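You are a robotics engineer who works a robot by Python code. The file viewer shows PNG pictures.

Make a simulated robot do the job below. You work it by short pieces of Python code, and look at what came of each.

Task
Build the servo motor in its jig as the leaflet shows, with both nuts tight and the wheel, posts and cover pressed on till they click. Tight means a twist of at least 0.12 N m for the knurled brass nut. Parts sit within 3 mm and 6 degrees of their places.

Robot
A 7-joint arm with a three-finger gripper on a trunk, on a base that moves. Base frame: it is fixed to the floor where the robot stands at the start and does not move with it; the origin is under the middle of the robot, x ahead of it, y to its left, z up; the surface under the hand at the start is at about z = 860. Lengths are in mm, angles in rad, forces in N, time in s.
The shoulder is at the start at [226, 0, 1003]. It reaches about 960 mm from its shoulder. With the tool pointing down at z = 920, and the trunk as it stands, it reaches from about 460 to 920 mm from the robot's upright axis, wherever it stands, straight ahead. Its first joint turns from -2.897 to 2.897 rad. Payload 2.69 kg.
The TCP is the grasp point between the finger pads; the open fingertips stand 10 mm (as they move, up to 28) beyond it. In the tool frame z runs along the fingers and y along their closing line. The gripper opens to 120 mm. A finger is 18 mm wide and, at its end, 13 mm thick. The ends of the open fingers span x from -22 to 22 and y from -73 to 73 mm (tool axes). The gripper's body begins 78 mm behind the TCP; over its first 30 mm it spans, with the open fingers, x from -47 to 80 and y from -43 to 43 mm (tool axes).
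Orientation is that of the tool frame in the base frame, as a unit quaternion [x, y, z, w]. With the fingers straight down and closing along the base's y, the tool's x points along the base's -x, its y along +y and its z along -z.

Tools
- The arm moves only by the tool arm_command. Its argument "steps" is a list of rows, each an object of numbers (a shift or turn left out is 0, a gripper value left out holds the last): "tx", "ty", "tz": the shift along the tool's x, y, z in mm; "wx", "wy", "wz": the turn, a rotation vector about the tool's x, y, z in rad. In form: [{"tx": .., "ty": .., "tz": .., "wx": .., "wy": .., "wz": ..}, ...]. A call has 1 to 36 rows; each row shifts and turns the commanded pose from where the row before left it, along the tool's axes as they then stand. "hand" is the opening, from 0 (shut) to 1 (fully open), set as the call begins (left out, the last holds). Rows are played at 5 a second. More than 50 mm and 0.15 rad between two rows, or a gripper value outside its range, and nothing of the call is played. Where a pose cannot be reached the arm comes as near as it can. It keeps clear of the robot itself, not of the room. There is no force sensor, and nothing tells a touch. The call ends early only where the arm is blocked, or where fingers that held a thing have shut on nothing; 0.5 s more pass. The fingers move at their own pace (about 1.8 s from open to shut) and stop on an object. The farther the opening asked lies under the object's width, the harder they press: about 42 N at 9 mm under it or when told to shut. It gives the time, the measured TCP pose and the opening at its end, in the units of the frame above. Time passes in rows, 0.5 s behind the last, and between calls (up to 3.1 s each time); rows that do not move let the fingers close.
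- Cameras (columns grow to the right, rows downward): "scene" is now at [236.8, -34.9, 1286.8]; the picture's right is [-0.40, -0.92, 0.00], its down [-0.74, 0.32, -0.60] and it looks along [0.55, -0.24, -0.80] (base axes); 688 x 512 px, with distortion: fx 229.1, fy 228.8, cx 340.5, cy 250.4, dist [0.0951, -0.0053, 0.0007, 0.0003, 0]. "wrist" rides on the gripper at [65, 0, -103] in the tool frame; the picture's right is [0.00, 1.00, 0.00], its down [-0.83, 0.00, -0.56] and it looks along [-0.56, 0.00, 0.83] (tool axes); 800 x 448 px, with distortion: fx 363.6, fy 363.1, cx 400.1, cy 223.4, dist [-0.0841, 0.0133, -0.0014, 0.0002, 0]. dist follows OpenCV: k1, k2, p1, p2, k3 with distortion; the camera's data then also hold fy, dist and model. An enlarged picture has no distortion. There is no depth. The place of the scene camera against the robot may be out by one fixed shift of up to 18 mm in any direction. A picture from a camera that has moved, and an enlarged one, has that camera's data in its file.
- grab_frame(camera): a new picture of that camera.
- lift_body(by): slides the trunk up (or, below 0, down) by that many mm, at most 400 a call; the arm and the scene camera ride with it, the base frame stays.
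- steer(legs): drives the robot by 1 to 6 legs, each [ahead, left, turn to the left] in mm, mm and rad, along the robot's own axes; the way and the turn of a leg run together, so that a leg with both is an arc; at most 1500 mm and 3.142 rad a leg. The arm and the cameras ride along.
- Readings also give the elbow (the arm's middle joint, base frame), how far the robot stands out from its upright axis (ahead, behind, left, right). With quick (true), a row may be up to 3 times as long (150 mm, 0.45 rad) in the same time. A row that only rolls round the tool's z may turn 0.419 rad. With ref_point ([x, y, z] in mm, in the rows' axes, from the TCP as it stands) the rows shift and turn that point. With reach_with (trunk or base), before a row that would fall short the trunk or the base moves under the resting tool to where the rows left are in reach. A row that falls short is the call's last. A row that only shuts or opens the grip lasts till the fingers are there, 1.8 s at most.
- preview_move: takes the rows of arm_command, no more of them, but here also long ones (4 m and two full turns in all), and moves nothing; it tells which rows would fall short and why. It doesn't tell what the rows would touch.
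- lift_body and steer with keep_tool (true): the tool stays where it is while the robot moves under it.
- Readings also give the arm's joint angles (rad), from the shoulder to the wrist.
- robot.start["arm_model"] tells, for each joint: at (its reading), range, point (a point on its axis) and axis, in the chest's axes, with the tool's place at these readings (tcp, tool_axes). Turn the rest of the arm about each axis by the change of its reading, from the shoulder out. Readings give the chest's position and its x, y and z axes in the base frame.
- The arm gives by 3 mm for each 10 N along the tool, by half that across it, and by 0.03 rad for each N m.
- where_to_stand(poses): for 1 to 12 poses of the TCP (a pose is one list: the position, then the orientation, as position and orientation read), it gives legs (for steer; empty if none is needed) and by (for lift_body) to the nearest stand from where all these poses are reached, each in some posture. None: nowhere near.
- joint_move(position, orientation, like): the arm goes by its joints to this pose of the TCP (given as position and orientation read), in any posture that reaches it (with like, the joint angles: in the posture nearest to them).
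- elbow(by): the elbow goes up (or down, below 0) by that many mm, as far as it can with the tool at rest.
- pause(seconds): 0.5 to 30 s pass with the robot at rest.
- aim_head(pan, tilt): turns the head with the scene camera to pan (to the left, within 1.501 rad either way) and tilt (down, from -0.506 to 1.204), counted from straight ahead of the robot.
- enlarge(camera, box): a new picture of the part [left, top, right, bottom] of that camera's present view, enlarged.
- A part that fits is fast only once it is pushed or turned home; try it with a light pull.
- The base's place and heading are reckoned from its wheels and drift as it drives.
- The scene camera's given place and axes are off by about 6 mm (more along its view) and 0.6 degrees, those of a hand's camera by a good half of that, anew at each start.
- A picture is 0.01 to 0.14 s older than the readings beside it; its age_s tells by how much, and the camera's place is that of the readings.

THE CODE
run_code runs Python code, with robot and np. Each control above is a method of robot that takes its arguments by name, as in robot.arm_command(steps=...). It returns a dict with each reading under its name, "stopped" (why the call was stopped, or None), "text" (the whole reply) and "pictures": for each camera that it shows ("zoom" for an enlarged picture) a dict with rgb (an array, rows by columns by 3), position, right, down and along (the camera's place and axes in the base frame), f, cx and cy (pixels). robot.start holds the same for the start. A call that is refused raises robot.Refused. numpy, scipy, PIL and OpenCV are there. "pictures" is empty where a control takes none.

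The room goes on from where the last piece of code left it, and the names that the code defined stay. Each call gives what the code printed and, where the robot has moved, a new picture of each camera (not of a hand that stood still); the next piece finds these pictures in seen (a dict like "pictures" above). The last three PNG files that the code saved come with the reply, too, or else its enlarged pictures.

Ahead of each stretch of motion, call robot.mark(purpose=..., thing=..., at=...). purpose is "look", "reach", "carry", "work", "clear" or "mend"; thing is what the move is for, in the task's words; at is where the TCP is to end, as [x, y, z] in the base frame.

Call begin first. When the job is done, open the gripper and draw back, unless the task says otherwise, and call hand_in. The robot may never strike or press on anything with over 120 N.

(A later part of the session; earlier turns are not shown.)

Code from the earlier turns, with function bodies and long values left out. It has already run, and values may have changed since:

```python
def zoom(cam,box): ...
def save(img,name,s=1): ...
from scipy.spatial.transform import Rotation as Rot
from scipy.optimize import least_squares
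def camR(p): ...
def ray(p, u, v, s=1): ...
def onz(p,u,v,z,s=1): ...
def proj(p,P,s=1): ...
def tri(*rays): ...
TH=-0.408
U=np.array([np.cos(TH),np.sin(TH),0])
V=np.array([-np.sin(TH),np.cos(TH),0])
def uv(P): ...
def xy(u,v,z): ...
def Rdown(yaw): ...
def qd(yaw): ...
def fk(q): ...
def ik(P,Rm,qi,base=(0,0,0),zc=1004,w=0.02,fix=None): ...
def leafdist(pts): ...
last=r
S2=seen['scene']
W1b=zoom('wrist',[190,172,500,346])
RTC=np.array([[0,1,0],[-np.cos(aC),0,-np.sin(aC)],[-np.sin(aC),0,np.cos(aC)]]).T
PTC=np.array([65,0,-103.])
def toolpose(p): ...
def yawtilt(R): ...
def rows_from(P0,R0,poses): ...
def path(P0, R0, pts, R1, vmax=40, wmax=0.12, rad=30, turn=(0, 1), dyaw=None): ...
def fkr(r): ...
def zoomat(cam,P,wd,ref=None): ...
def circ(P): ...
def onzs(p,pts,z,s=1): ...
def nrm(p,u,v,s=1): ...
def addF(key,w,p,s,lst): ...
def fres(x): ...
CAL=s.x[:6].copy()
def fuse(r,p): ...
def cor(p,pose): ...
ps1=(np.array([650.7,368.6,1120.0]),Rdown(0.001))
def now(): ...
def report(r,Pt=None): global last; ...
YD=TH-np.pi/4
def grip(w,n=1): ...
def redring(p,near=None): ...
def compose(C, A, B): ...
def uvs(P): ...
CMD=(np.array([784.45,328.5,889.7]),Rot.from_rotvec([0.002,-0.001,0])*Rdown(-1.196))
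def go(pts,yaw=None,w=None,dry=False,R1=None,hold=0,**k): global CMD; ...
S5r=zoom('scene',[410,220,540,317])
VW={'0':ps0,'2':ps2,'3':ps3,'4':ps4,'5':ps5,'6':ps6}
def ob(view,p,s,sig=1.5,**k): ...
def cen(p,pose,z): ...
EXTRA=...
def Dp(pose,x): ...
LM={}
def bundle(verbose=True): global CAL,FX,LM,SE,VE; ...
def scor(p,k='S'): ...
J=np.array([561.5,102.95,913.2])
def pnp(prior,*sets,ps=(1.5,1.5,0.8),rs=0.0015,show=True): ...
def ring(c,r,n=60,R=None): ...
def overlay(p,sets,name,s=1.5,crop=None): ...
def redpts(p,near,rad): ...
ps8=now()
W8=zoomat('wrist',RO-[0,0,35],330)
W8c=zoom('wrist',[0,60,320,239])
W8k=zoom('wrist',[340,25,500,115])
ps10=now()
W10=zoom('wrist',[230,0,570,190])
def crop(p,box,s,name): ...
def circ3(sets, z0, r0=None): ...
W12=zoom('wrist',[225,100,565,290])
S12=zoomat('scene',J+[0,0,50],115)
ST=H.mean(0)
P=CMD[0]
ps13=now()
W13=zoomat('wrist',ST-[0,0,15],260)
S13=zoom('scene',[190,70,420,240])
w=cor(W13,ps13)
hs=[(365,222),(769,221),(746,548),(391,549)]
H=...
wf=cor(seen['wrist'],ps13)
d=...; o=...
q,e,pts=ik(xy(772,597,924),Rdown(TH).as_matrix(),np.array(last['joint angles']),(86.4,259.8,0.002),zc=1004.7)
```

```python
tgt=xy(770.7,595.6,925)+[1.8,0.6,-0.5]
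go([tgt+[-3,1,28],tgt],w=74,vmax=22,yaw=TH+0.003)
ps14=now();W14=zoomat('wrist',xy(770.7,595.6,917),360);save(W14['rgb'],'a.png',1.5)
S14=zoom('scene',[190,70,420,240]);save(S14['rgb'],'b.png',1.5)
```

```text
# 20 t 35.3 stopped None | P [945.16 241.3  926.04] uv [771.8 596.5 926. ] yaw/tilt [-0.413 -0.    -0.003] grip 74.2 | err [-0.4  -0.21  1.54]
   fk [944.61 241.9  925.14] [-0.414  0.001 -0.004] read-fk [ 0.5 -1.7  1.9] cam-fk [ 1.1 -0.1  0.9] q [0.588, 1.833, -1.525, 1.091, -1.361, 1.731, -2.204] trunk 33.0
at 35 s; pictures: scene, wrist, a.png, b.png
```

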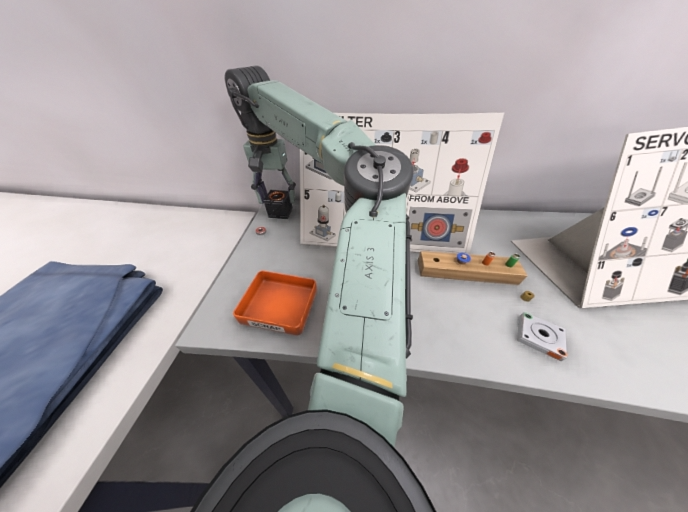

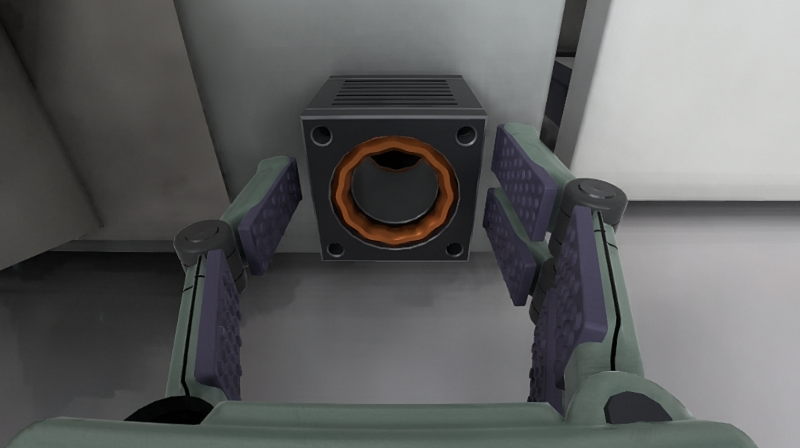

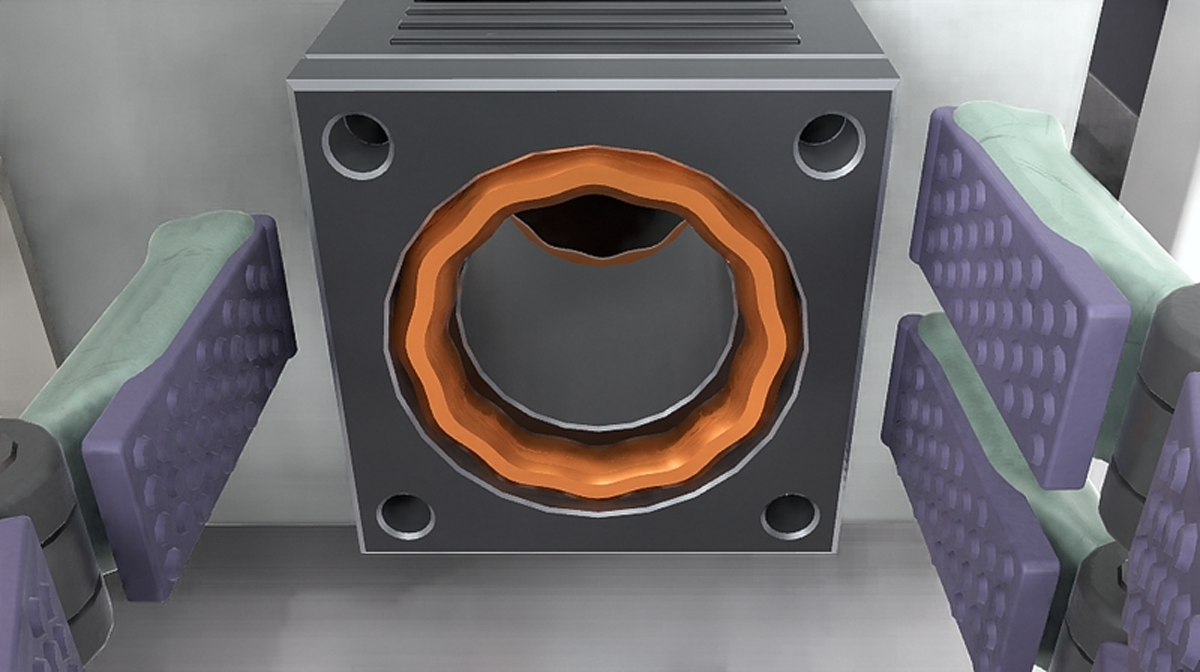

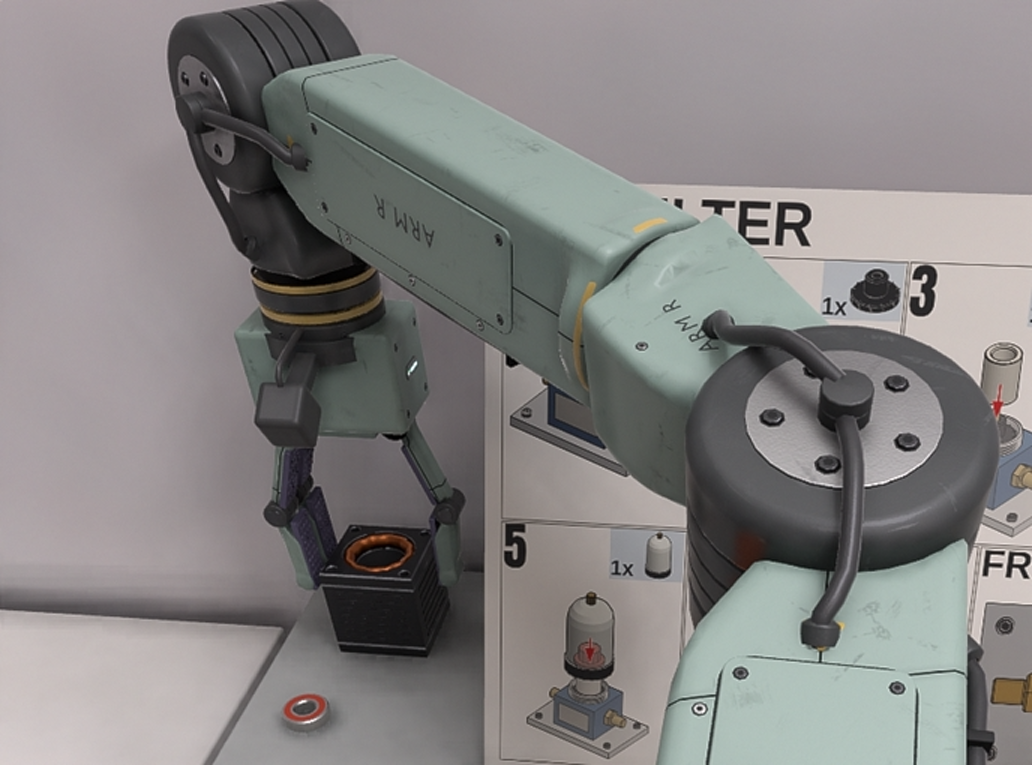

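```python
grip(40)
W15=zoom('wrist',[220,65,570,265])
robot.mark(purpose='carry',thing='stator',at=[561.5,103,980])
P=CMD[0]
go([P+[0,0,35],xy(590,580,1060),xy(480,400,1088)],rad=45,vmax=36)
ps16=now();W16=zoom('wrist',[220,65,570,265]);save(W16['rgb'],'a.png',1.5)
W16j=zoomat('wrist',J+[0,0,30],300);save(W16j['rgb'],'b.png',1.5)
S16=zoomat('scene',J+[0,0,50],115);overlay(scor(S16),[[J+[0,0,k] for k in range(0,90,10)],[LM['rN'],LM['rF']]],'c.png',1.5)
```

```text
# 21 t 36.3 stopped None | P [945.05 241.33 926.52] uv [771.7 596.5 926.5] yaw/tilt [-0.402  0.001 -0.003] grip 58.0 | err None
   fk [944.54 241.37 926.21] [-0.405  0.001 -0.004] read-fk [ 0.9 -0.9  0.3] cam-fk [0.7 0.7 0.6] q [0.588, 1.834, -1.524, 1.089, -1.361, 1.733, -2.215] trunk 33.0
# 22 t 39.6 stopped None | P [ 597.25  177.84 1087.03] uv [ 477.7  400.2 1087. ] yaw/tilt [-0.403 -0.    -0.002] grip 58.0 | err [-2.06  1.12 -0.97]
   fk [ 597.29  177.81 1086.32] [-0.405  0.001 -0.002] read-fk [-0.4 -0.1  0.2] cam-fk [0.3 0.2 1.9] q [1.442, 1.951, -0.819, 2.047, -0.833, 1.976, -1.824] trunk 33.0
at 40 s; pictures: scene, wrist, a.png, b.png, c.png
```

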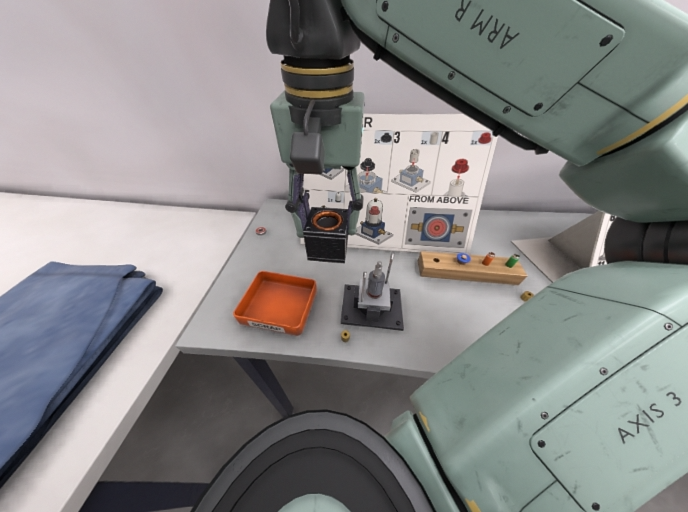

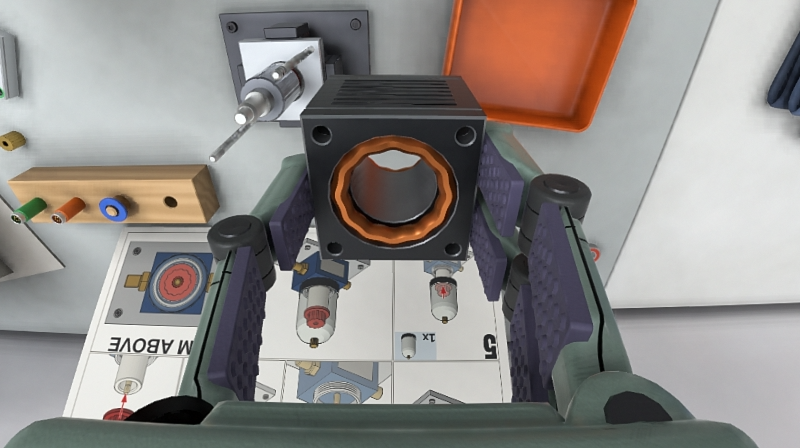

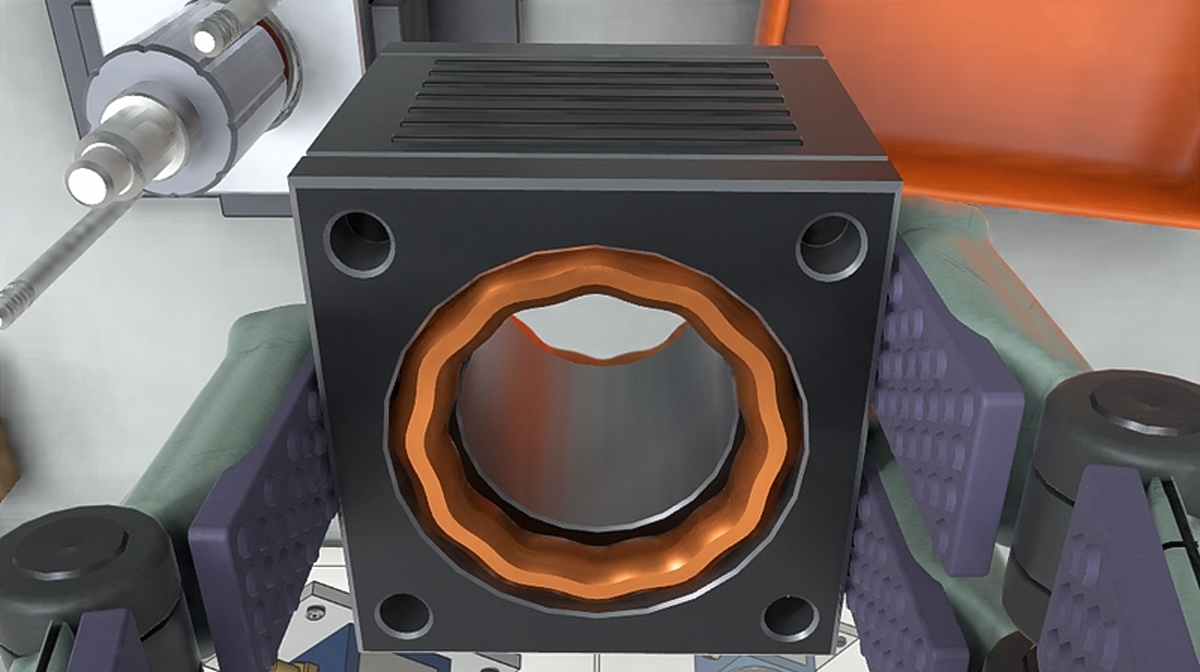

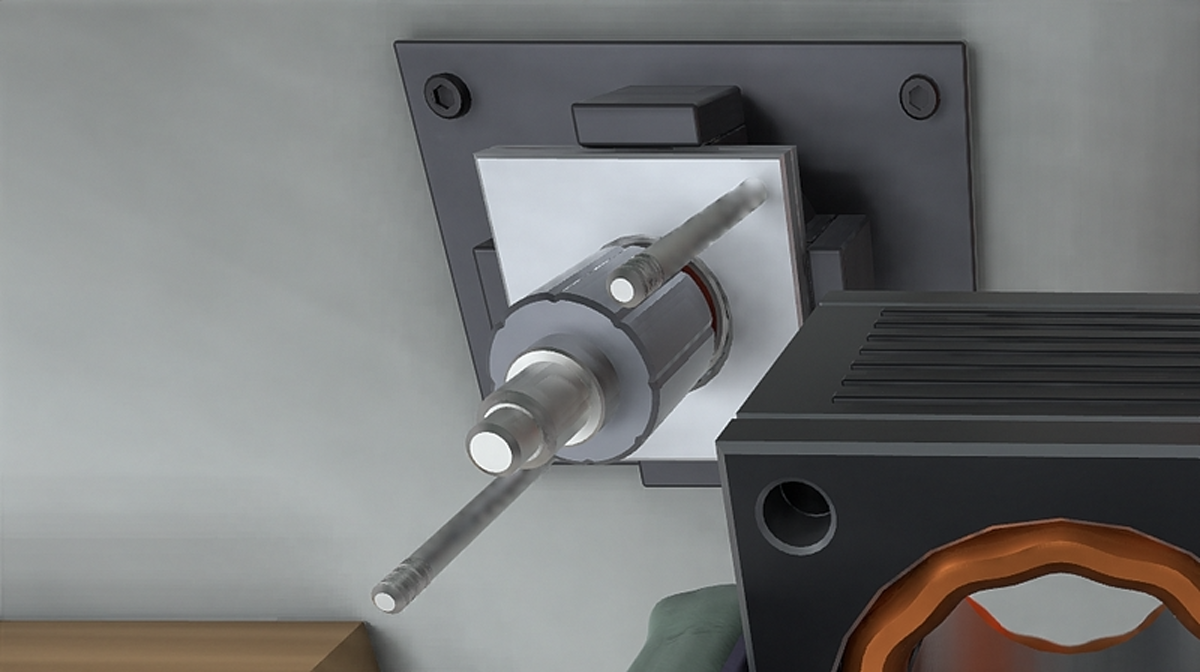

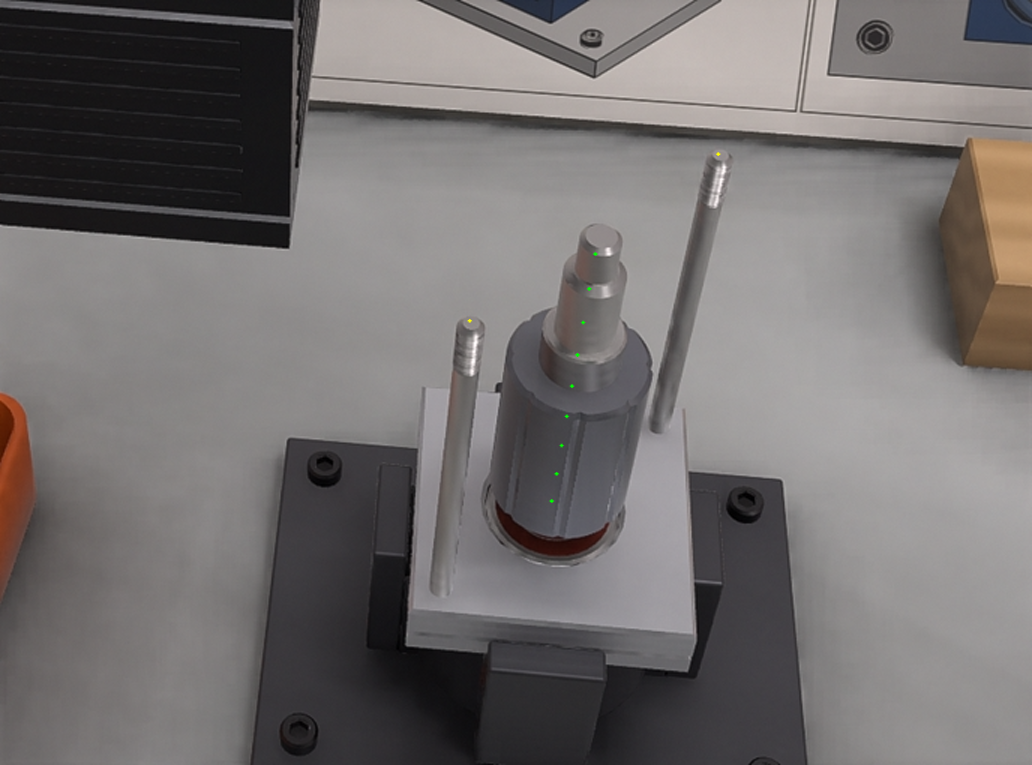

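```python
S16s=zoomat('scene',ps16[0]-[0,0,35],115);save(S16s['rgb'],'a.png',1.5)
W16r=zoom('wrist',[0,115,230,244]);save(W16r['rgb'],'b.png',1.5)
save(W8k['rgb'],'c.png',1)
```

```text
at 40 s; pictures: a.png, b.png, c.png
```

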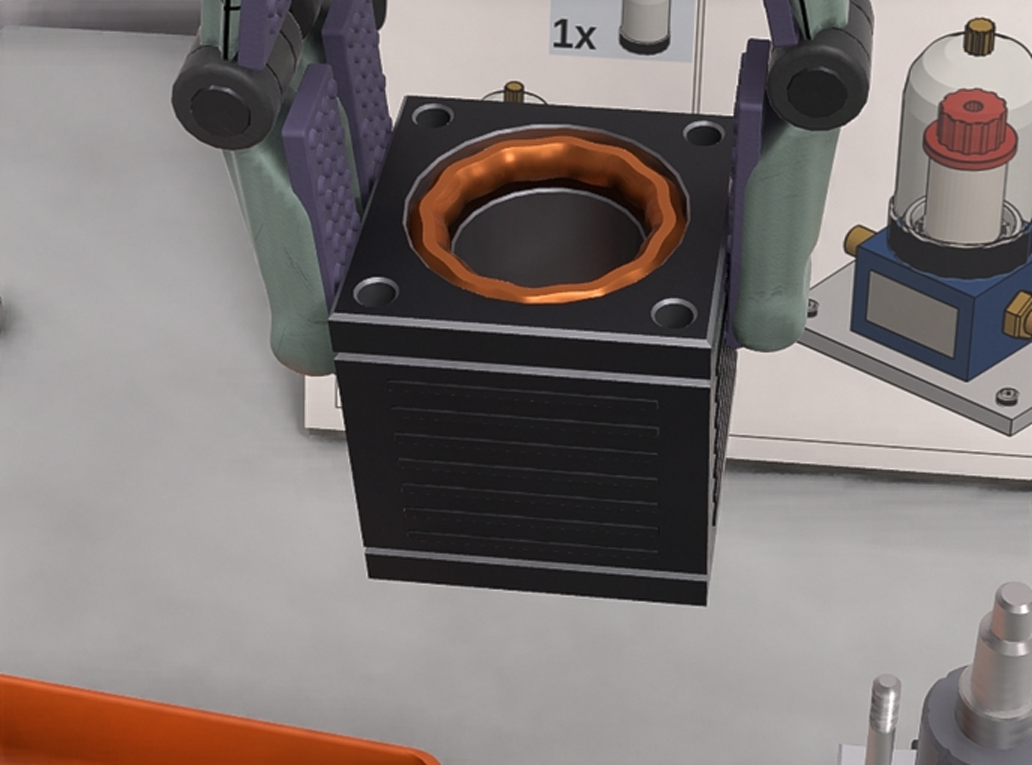

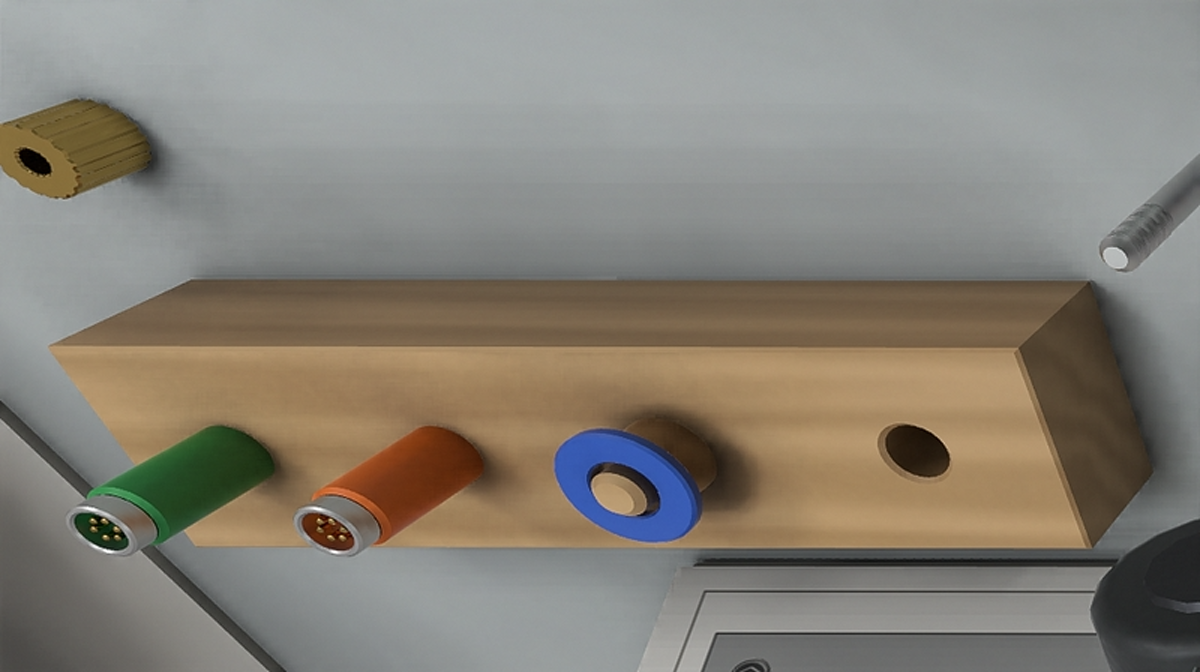

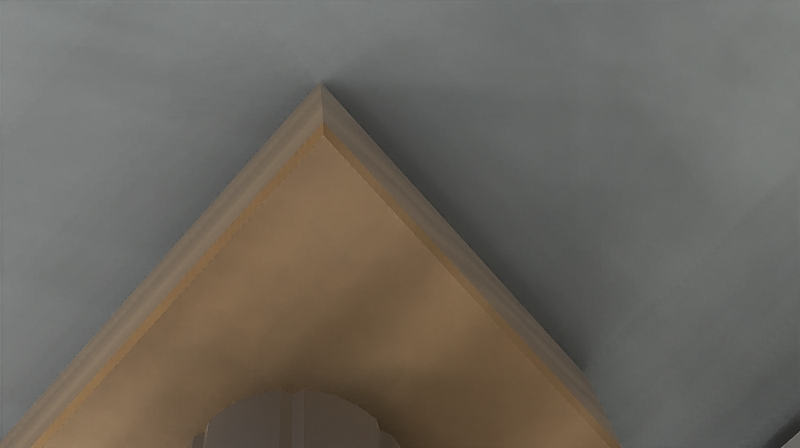

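```python
VW['16']=ps16;VW['8']=ps8;VW['10']=ps10
ob('8',W8,1.5,rotor=(591,494),kFL=(840,186),peg=(376,472));ob('8',W8k,1,3,kNL=(324,122))
ob('8',W8c,1.5,cO=(153,229),cG=(541,375),cN=(348,143),cF=(360,444),nut2=(732,600))
ob('S',S5r,1.5,nut2=(916,571))
ob('10',W10,1.5,bNR=(285,430),bFL=(901,312),bNL=(644,8),rN=(569,405),fNR=(337,446),fFL=(831,441))
ob('16',W16j,1.5,bNR=(443,97),bNL=(917,98),rN2=(621,290),rF2=(384,602),rot2=(490,452),gNR=(474,155),gNL=(783,156))
ob('16',W16r,1.5,nut2=(33,160),green=(101,530),orange=(327,530),peg=(613,496),kNL=(1020,347),kFL=(1091,547),kNR=(49,346))
ob('16',W16,1.5,**{'@sNR':(359,244),'@sNL':(831,246),'@sFR':(404,617),'@sFL':(790,619),'@sbNR':(386,43),'@sbNL':(819,46),'@stNR':(288,176),'@stNL':(904,181)})
ob('S',S16,1.5,rN2=(470,325),rF2=(719,157),rot2=(601,236),gNL=(405,609),gNR=(696,633),bFL=(324,464),bFR=(745,499))
ob(('S','16'),S16s,1.5,**{'@sNR':(674,314),'@sNL':(376,293),'@sFR':(704,133),'@sFL':(433,116),'@sbNR':(706,605),'@sbNL':(368,577),'@stNR':(712,347),'@stNL':(329,320)})
EXTRA[0]=(lambda g:lambda L:g(L)[:-1])(EXTRA[0])
EXTRA.append(lambda L:[(L['rN2'][2]-L['rN'][2])/0.1,(L['rF2'][2]-L['rN'][2])/0.1,(L['gNL'][2]-L['fNL'][2])/0.1,(L['gNR'][2]-L['fNL'][2])/0.1])
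bundle()
L=LM
print('rods',(L['rN2']+L['rF2'])/2,np.linalg.norm(L['rN2']-L['rF2']),np.arctan2(*(L['rF2']-L['rN2'])[[1,0]])+np.pi/4)
print('stator',np.mean([L['@s'+k] for k in('NR','NL','FR','FL')],0),np.linalg.norm(L['@sNL']-L['@sFR']),np.linalg.norm(L['@sNR']-L['@sFL']),'edges',L['@sbNR']-L['@stNR'],L['@sbNL']-L['@stNL'])
```

```text
cal [-0.268  2.386  1.244] [-1.066 -0.237 -0.958] [27.787 46.34   8.792 13.079  0.128  1.736]
 view 0 [-1.86 -1.84  0.48] [ 1.  -0.4 -0.2]
 view 2 [-0.65  0.3  -0.21] [0.3 0.6 0.1]
 view 3 [ 0.65 -0.3   0.21] [-0.1 -0.2  0. ]
 view 4 [-0. -0. -0.] [-0. -0. -0.]
 view 5 [-0.23 -0.2  -0.28] [ 0.  -0.7  0.6]
 view 6 [ 0.54 -0.22 -0.16] [0.8 0.3 0.6]
 view 16 [0.   0.3  0.02] [ 0.2 -1.  -1. ]
 view 8 [-0.19  0.14  0.37] [-1.   0.8  0.2]
 view 10 [-0.05 -0.01 -0.2 ] [ 0.   0.9 -0.1]
 view S [  4.73   6.35 -14.72] [ 1.4 -4.3  2.9]
  @hb [ 2.06  0.26 22.02] [0.6 0.1 1.1];  @sFL [-21.61  22.61   7.95] [1.  0.3 1.3];  @sFR [-21.61 -22.98   8.22] [0.8 0.2 1. ];  @sNL [23.85 22.93  8.32] [0.5 0.2 1. ];  @sNR [ 23.95 -22.73   8.51] [0.5 0.2 0.9];  @sbNL [29.98 29.41 67.21] [0.5 0.3 1.1];  @sbNR [ 30.37 -28.91  67.19] [0.5 0.3 1.1];  @stNL [29.95 29.2   9.01] [0.5 0.2 1. ];  @stNR [ 30.29 -28.84   9.14] [0.4 0.3 0.9];  bA [784.12 329.19 867.79] [0.9 1.3 3.7];  bFL [613.18 134.86 871.05] [0.5 0.4 1.1];  bFR [574.21  43.07 871.05] [0.5 0.6 1.1];  bNL [549.31 162.12 871.05] [0.4 0.4 1.1];  bNR [509.9   70.68 871.05] [0.4 0.5 1.1];  cF [ 421.04 -189.86  874.78] [0.8 1.1 1.1];  cG [ 455.8  -160.27  875.12] [0.7 1.  1.1];  cN [ 426.09 -125.66  874.78] [0.7 0.9 1.1];  cO [ 391.56 -155.18  875.13] [0.8 1.1 1.1];  fFL [599.18 118.08 913.27] [0.4 0.4 1. ];  fFR [576.3   65.34 913.27] [0.4 0.5 1. ];  fNL [546.79 140.68 913.28] [0.4 0.5 1. ];  fNR [524.17  87.86 913.29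] [0.3 0.5 1. ];  gNL [546.39 140.93 913.28] [0.4 0.5 1. ];  gNR [523.71  87.55 913.28] [0.4 0.5 1. ];  green [ 555.03 -204.56  923.22] [0.7 1.3 1.1];  kFL [646.49 -53.46 892.02] [0.5 0.7 1. ];  kNL [601.1  -33.79 892.29] [0.5 0.7 1. ];  kNR [ 522.71 -216.94  892.29] [0.7 1.2 1. ];  nut2 [ 492.79 -202.1   875.24] [0.7 1.3 1.2];  orange [ 572.77 -163.16  923.21] [0.6 1.2 1.1];  peg [ 591.69 -118.77  910.19] [0.6 1.  1.1];  rF [573.72  72.91 998.65] [0.3 0.5 0.8];  rF2 [573.26  72.75 998.63] [0.4 0.5 0.8];  rN [549.76 132.69 998.64] [0.3 0.4 0.8];  rN2 [549.34 132.56 998.63] [0.4 0.5 0.8];  rot2 [560.49 102.87 999.65] [0.4 0.6 1. ];  rotor [612.14 -71.58 978.71] [0.5 0.8 0.9];
big [('S', 'fFL', array([-0.6, -2.3])), ('8', 'peg', array([-3.4, -0.2]))]
rods [561.301 102.656 998.63 ] 64.41367715827323 -0.4048574330389778
stator [ 1.145 -0.045  8.253] 64.61273547403482 64.27510993740906 edges [ 0.079 -0.068 58.049] [ 0.028  0.212 58.194]
at 40 s; pictures: none, as the robot has not moved
```

```python
J2=(L['rN2']+L['rF2'])/2; SC=np.array([1.2,0.1,67.2])
go([[564.2,100.5,1083],[564.2,100.5,1072]],rad=10,vmax=25)
ps17=now();W17=zoom('wrist',[280,0,520,134]);save(W17['rgb'],'a.png',1.5)
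S17=zoomat('scene',J+[0,0,100],115);overlay(scor(S17),[[L['rN2']]],'b.png',1.5)
```

```text
# 23 t 41.3 stopped None | P [ 561.45  101.65 1068.72] uv [ 475.   316.1 1068.7] yaw/tilt [-0.411  0.003  0.001] grip 58.0 | err [-2.75  1.15 -3.28]
   fk [ 561.73  100.88 1068.76] [-0.413  0.004  0.001] read-fk [-0.6  0.9  0.2] cam-fk [-0.2  1.4 -0.4] q [1.752, 1.937, -0.841, 2.093, -0.845, 1.936, -2.107] trunk 33.0
at 41 s; pictures: scene, wrist, a.png, b.png
```

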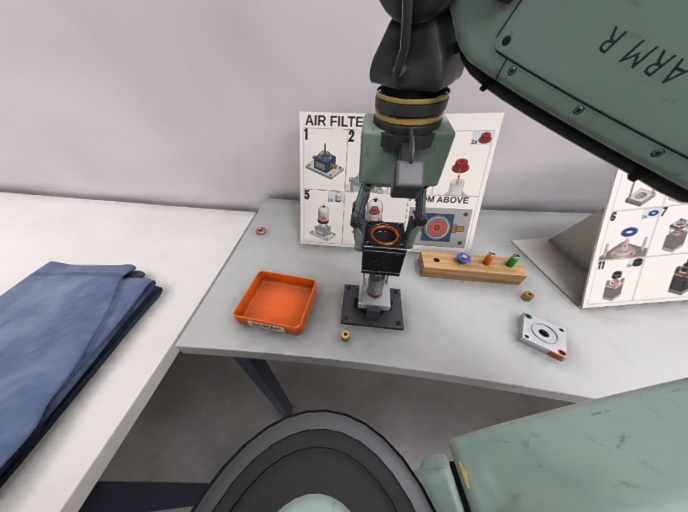

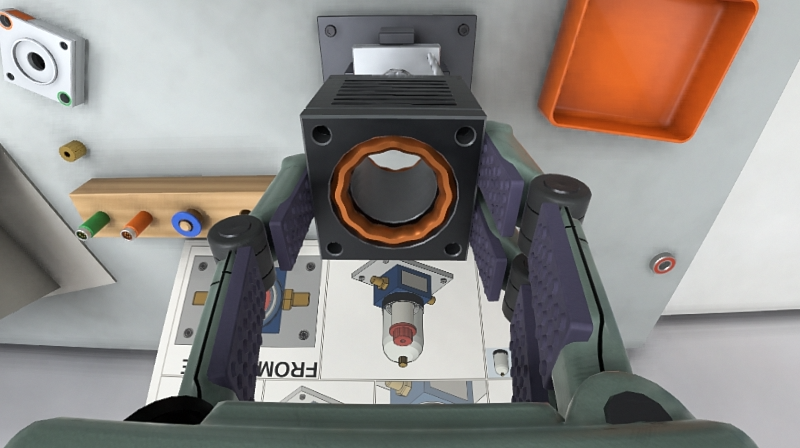

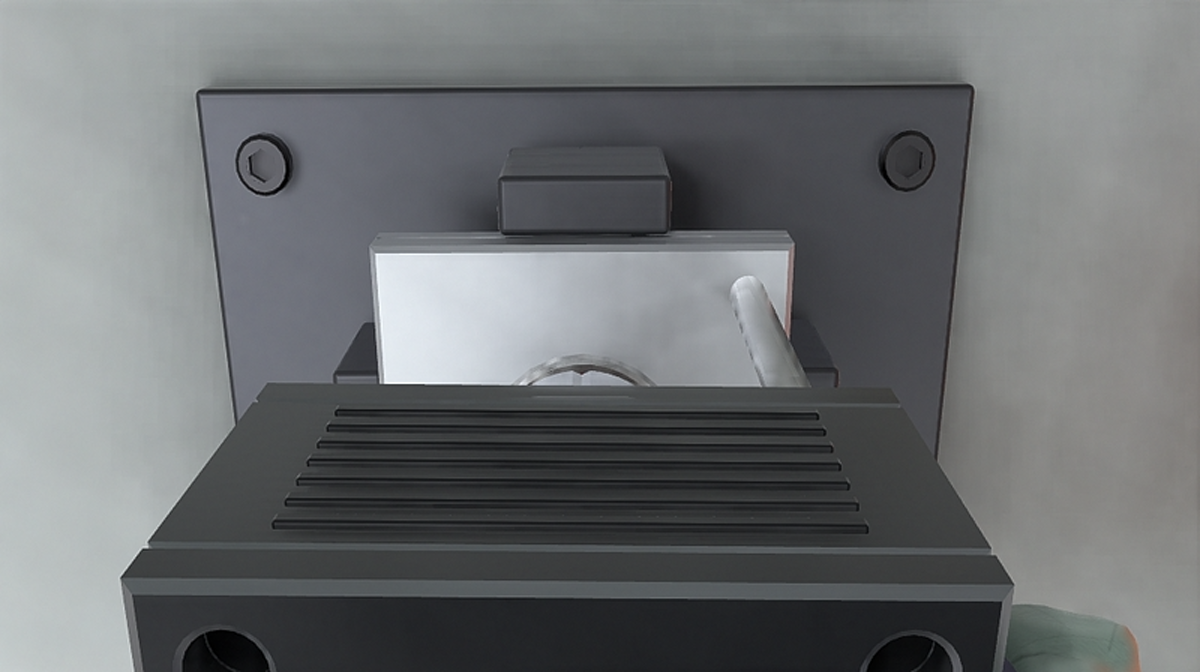

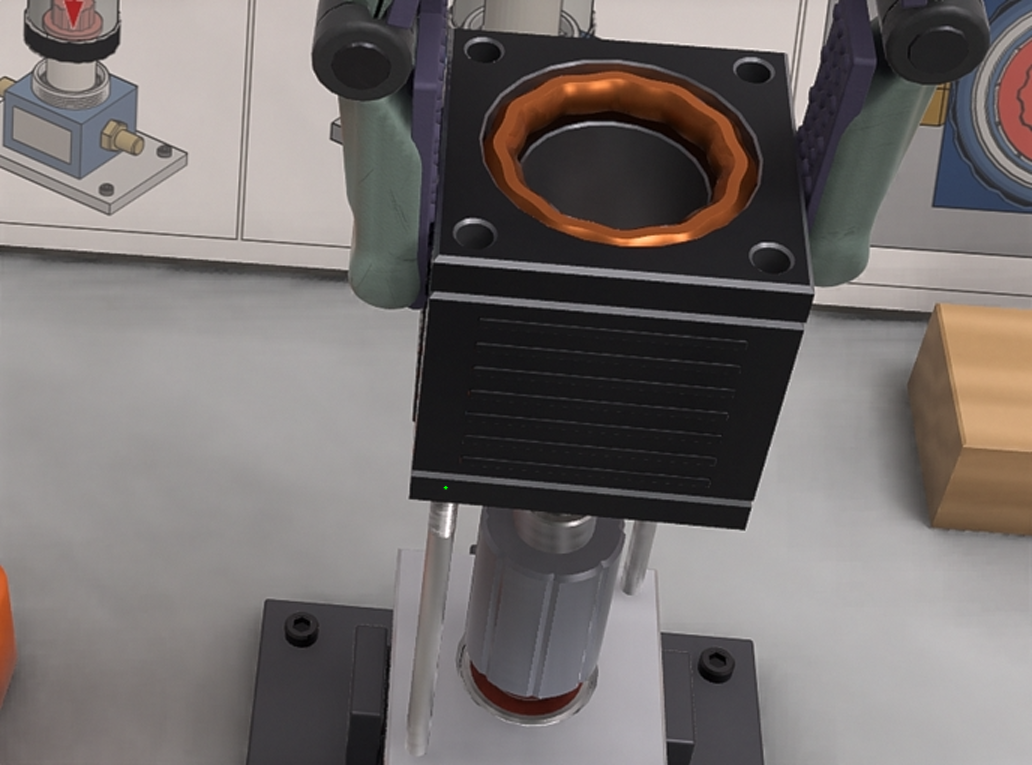

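```python
def pnp(prior,*sets,scene=(),ps=(1.5,1.5,0.8),rs=0.0015,show=True,sk='S'):
    Rc=RTC@Rot.from_rotvec(CAL[3:]).as_matrix();O=[(n,nrm(p,u,v,s),1.3/s/p['f']) for p,s,d in sets for n,(u,v) in d.items()]
    OS=[(n,nrm(p,u,v,s),1.3/s/p['f']) for p,s,d in scene for n,(u,v) in d.items()]
    def f(x):
        P,R=Dp(prior,x);Rm=R.as_matrix();c0=P+Rm@(PTC+CAL[:3]);e=[]
        for n,m,sg in O: c=(Rm@Rc).T@(LM[n]-c0);e+=list((c[:2]/c[2]-m)/sg)
        for n,m,sg in OS:
            X=P+Rm@LM[n] if n[0]=='@' else LM[n];c=SE[sk][1].T@(X-SE[sk][0]-x[6:9]);e+=list((c[:2]/c[2]-m)/sg)
        return np.r_[e,x[:3]/np.array(ps),x[3:6]/rs,x[6:9]/0.4]
    s=least_squares(f,np.zeros(9),x_scale='jac',loss='soft_l1',f_scale=2);P,R=Dp(prior,s.x)
    if show: print('pnp',P.round(2),yawtilt(R).round(4),'res',s.fun[:-9].round(1))
    return P,R
p17=pnp(ps17,(W17,1.5,dict(bNR=(262,166),bNL=(909,161),gNR=(370,247),gNL=(795,243))),scene=[(S17,1.5,{'@sNR':(772,259),'@sNL':(475,235),'@sFR':(754,70),'@sFL':(484,50),'@sbNR':(746,530),'@sbNL':(410,497),'bFL':(301,625),'bFR':(716,660)})])
bc=p17[0]+p17[1].apply(SC);print('bottom centre',bc,'needed shift',J2-bc)
```

```text
pnp [ 562.06  101.96 1069.3 ] [-0.412  0.003  0.002] res [ 0.1 -1.5 -1.8 -0.1  0.9  0.9  1.9  0.4 -0.6  0.   0.3 -0.2 -0.2  0.5  0.7  0.2 -0.5 -0.8 -1.5  0.4  1.2  0.2  0.7 -0.2]
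bottom centre [ 561.21   102.66  1002.098] needed shift [ 0.091 -0.004 -3.468]
at 41 s; pictures: none, as the robot has not moved
```

```python
go([CMD[0]+[0,0,-10]],yaw=yawtilt(CMD[1])[0]+0.006,vmax=4)
ps18=now();W18=zoom('wrist',[280,0,520,134]);save(W18['rgb'],'a.png',1.5)
S18=zoomat('scene',J+[0,0,100],115);save(S18['rgb'],'b.png',1.5)
```

```text
# 24 t 42.4 stopped None | P [ 562.77  102.03 1059.8 ] uv [ 476.1  316.9 1059.8] yaw/tilt [-0.402  0.001  0.   ] grip 58.0 | err [-1.43  1.53 -2.2 ]
   fk [ 563.15  101.24 1059.78] [-0.404  0.002 -0.001] read-fk [-1.4  0.8  0.3] cam-fk [ 0.2  1.6 -0.3] q [1.747, 1.923, -0.855, 2.112, -0.86, 1.927, -2.108] trunk 33.0
at 42 s; pictures: scene, wrist, a.png, b.png
```

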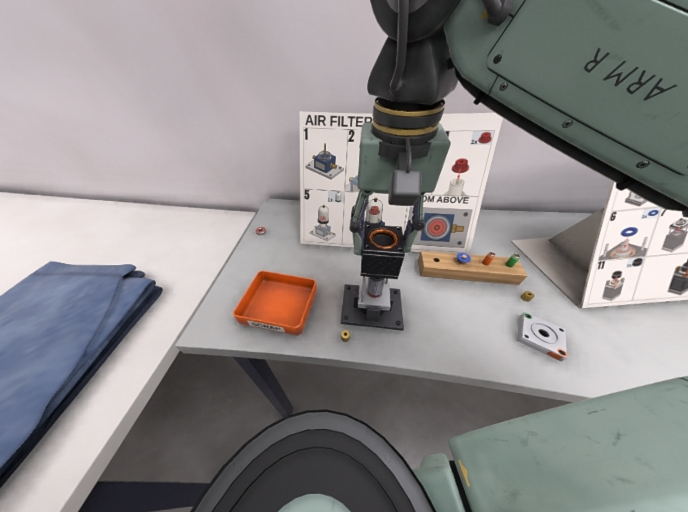

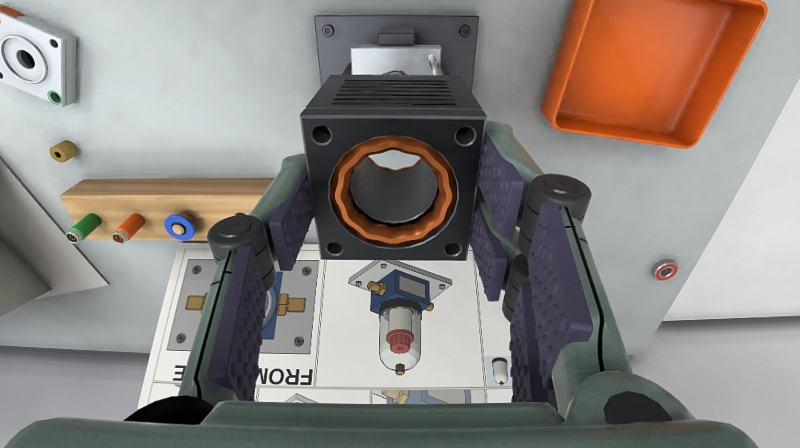

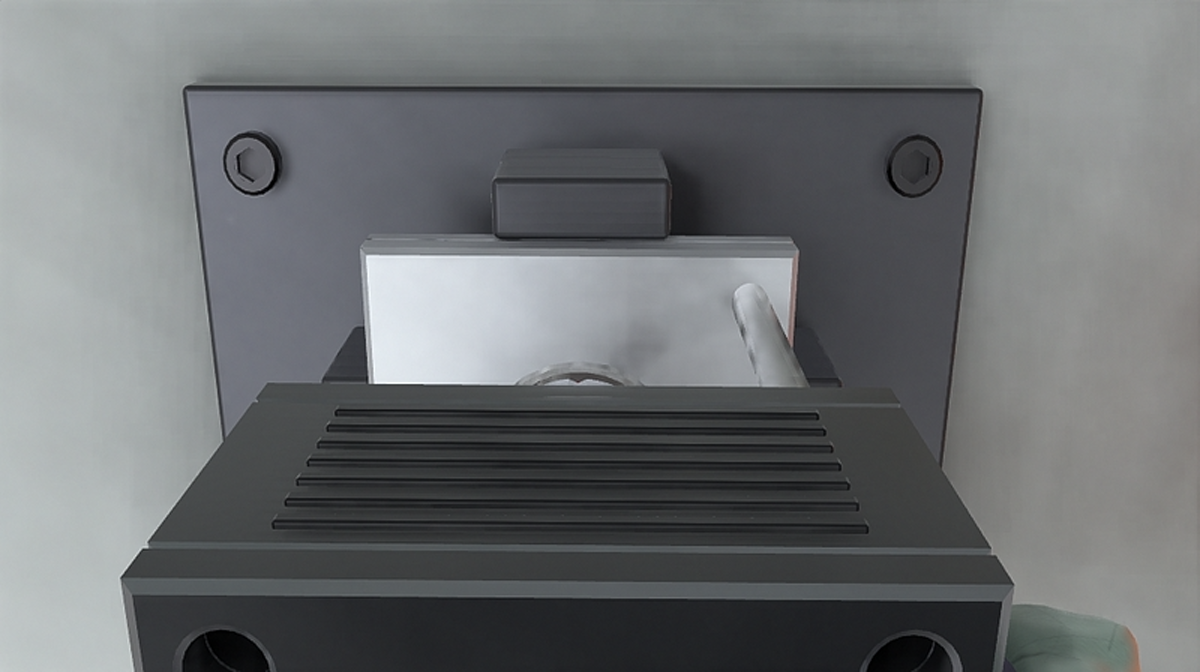

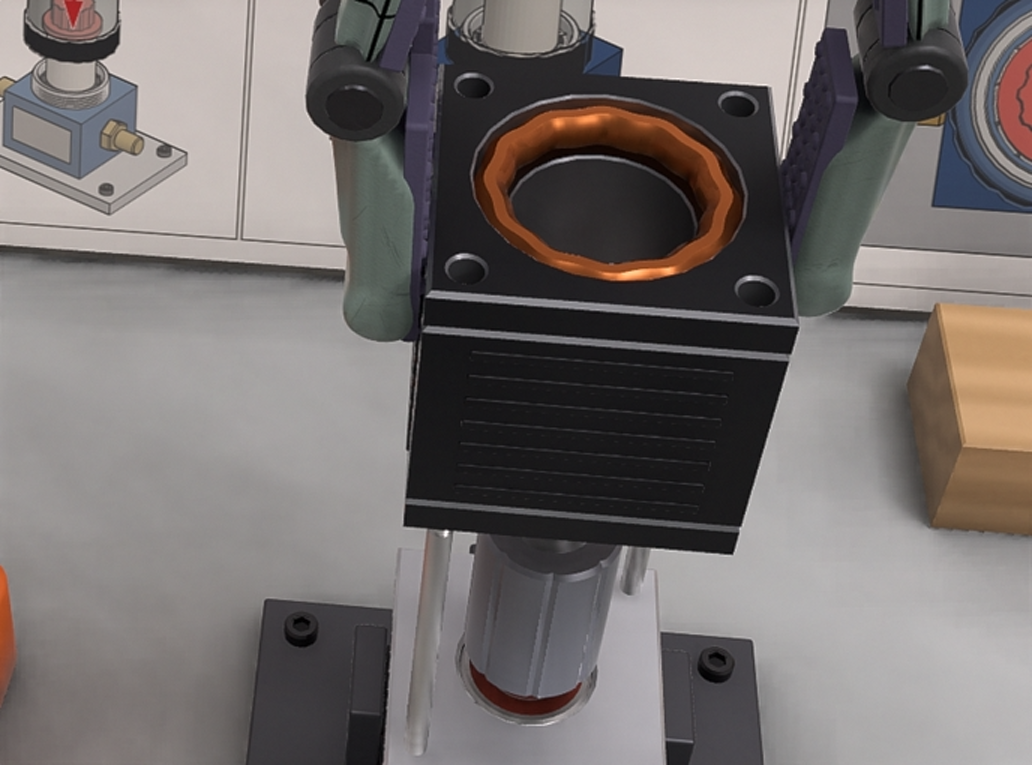

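```python
P,R=go([CMD[0]+[-0.6,0,-44]],vmax=7)
S19=zoomat('scene',J+[0,0,70],115);save(S19['rgb'],'a.png',1)
if P[2]-CMD[0][2]<0.5:
    P,R=go([[CMD[0][0],CMD[0][1],981.0]],vmax=8)
ps19=now();W19=zoom('wrist',[180,20,620,266]);save(W19['rgb'],'b.png',1.5)
S19=zoomat('scene',J+[0,0,50],115);save(S19['rgb'],'c.png',1.5)
```

```text
# 25 t 44.5 stopped None | P [ 563.65  101.42 1017.47] uv [ 477.1  316.7 1017.5] yaw/tilt [-0.401 -0.     0.   ] grip 58.0 | err [ 0.05  0.92 -0.53]
   fk [ 562.92  101.53 1017.99] [-0.402  0.001 -0.   ] read-fk [ 1.6 -1.  -0.6] cam-fk [ 0.6  0.7 -1. ] q [1.806, 1.92, -0.944, 2.21, -0.902, 1.81, -2.14] trunk 33.0
# 26 t 46.3 stopped None | P [562.37 101.74 981.19] uv [475.8 316.5 981.2] yaw/tilt [-0.402  0.001 -0.001] grip 58.0 | err [-1.23  1.24  0.19]
   fk [562.26 101.1  981.2 ] [-0.405  0.002 -0.002] read-fk [0.2 0.6 0.2] cam-fk [ 0.1  1.3 -0.2] q [1.815, 1.874, -1.011, 2.285, -0.97, 1.759, -2.122] trunk 33.0
at 46 s; pictures: scene, wrist, a.png, b.png, c.png
```

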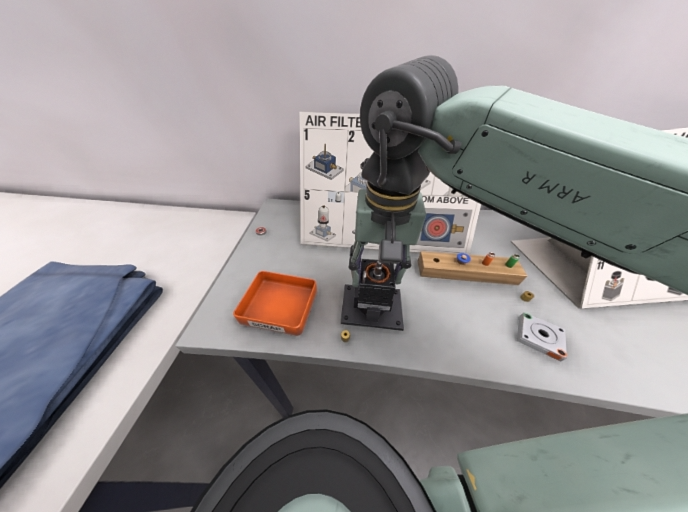

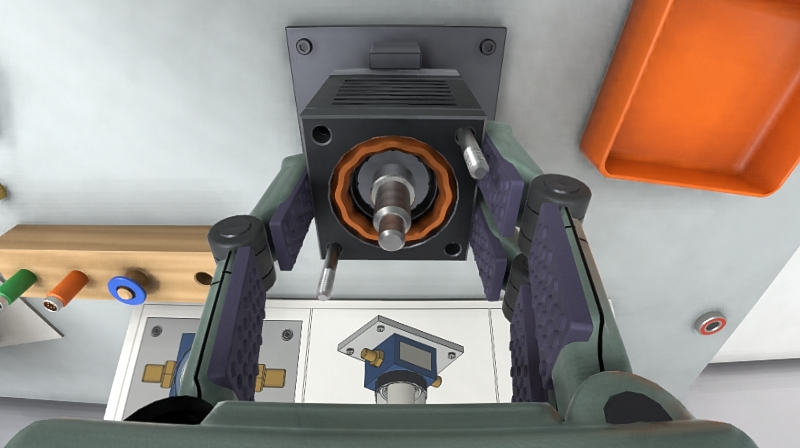

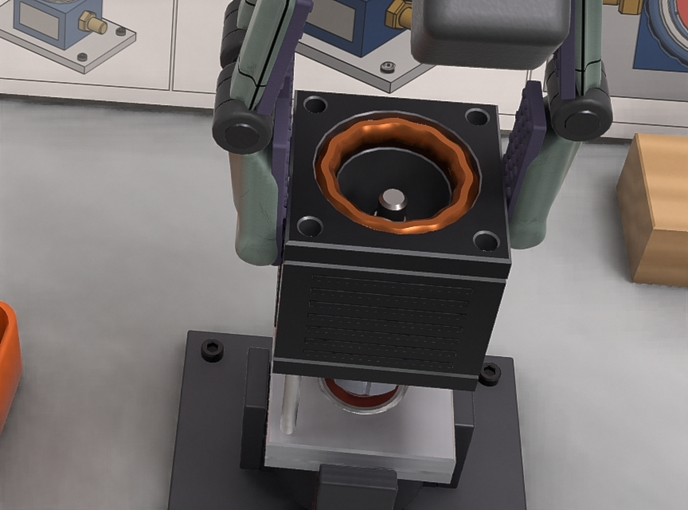

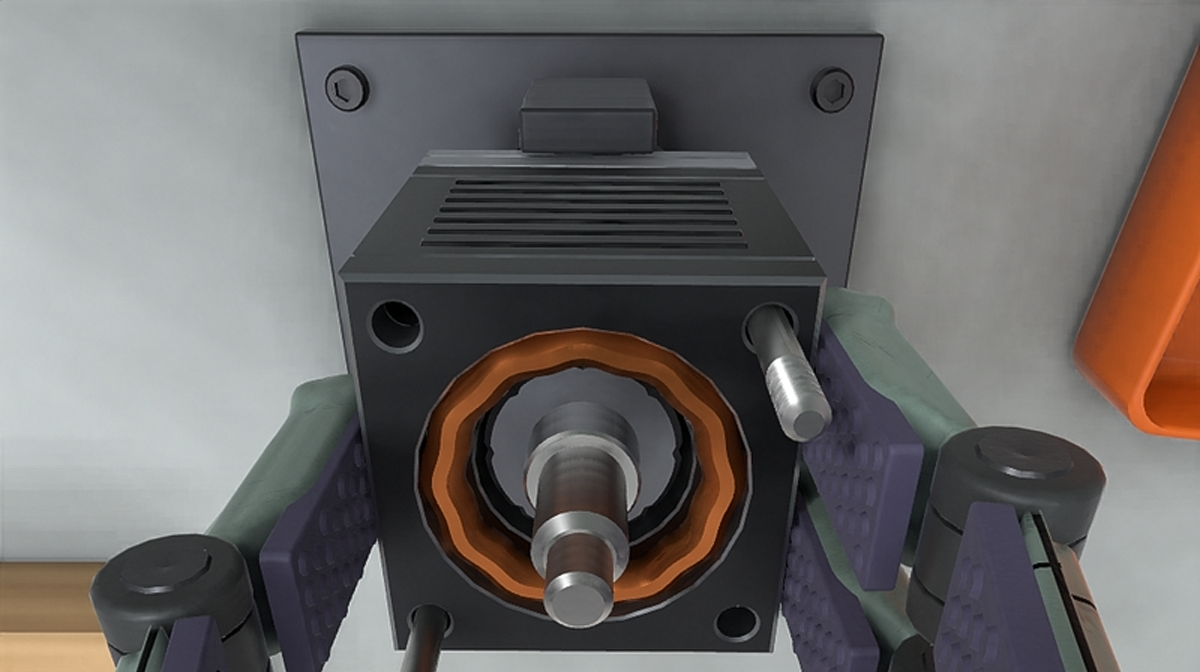

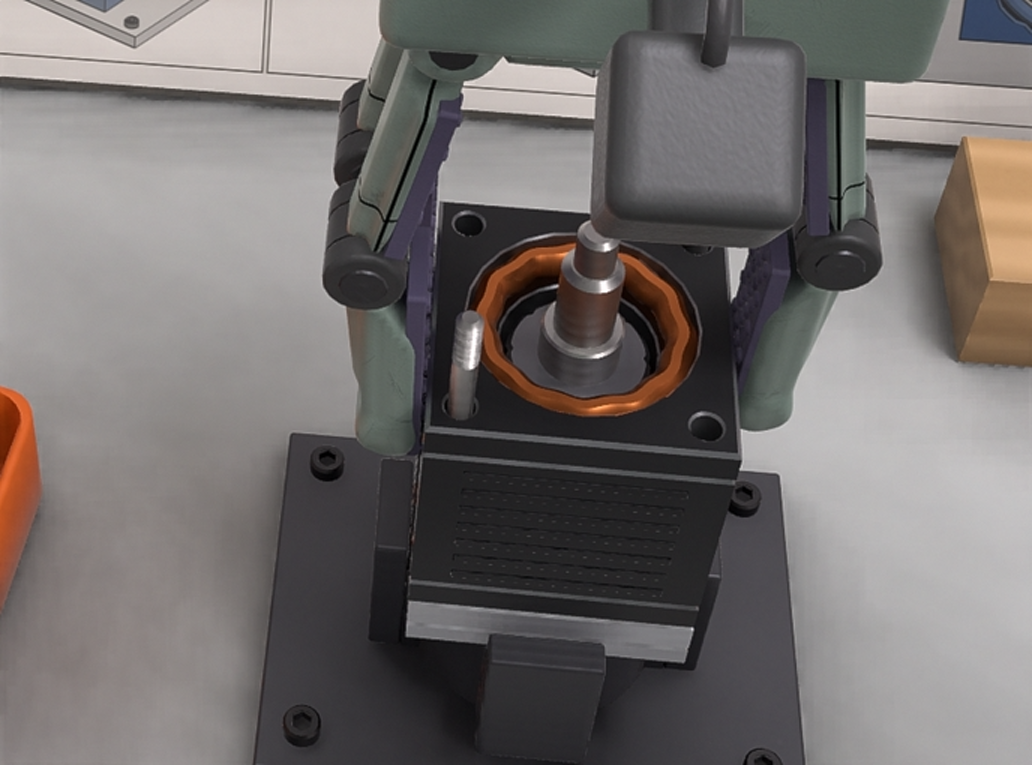

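```python
robot.mark(purpose='clear',thing='stator',at=[563,101,1050])
grip(72)
W20=zoom('wrist',[200,90,600,314]);ps20=now();save(W20['rgb'],'b.png',1.5)
BB=xy(678.0,623.3,867.5)
robot.mark(purpose='reach',thing='second bearing',at=[float(BB[0]),float(BB[1]),890])
P=CMD[0]
go([[P[0],P[1],1062],xy(620,560,1010),BB+[1.5,0,75],BB+[1.5,0,45]],yaw=YD,rad=32,turn=(0.15,0.85),vmax=38)
ps21=now();W21=zoomat('wrist',BB,160);save(W21['rgb'],'a.png',1)
for z in (866,867,868,869): print(z,circ(onzs(cor(W21,ps21),redring(W21),z)))
```

```text
# 27 t 47.1 stopped None | P [563.08 101.73 979.96] uv [476.5 316.8 980. ] yaw/tilt [-0.402  0.001 -0.002] grip 71.7 | err None
   fk [562.66 101.46 980.62] [-0.404  0.003 -0.002] read-fk [ 0.9 -0.4 -1.5] cam-fk [ 0.3  1.2 -0.4] q [1.813, 1.873, -1.012, 2.286, -0.972, 1.758, -2.121] trunk 33.0
# 28 t 50.6 stopped None | P [871.72 307.39 911.22] uv [678.2 628.  911.2] yaw/tilt [-1.196  0.004 -0.001] grip 71.7 | err [ 0.56  4.27 -1.28]
   fk [871.45 306.56 910.55] [-1.197  0.004 -0.001] read-fk [0.9 1.2 0.9] cam-fk [-0.   1.3  1.2] q [0.686, 1.897, -1.55, 1.484, -1.251, 1.616, -1.138] trunk 33.0
866 (array([869.472, 305.303,  12.146]), np.float64(0.021833687182213346))
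867 (array([869.339, 305.734,  12.063]), np.float64(0.021684577185370202))
868 (array([869.205, 306.165,  11.981]), np.float64(0.021535477819093707))
869 (array([869.071, 306.596,  11.898]), np.float64(0.021386388988579697))
at 51 s; pictures: scene, wrist, b.png, a.png
```

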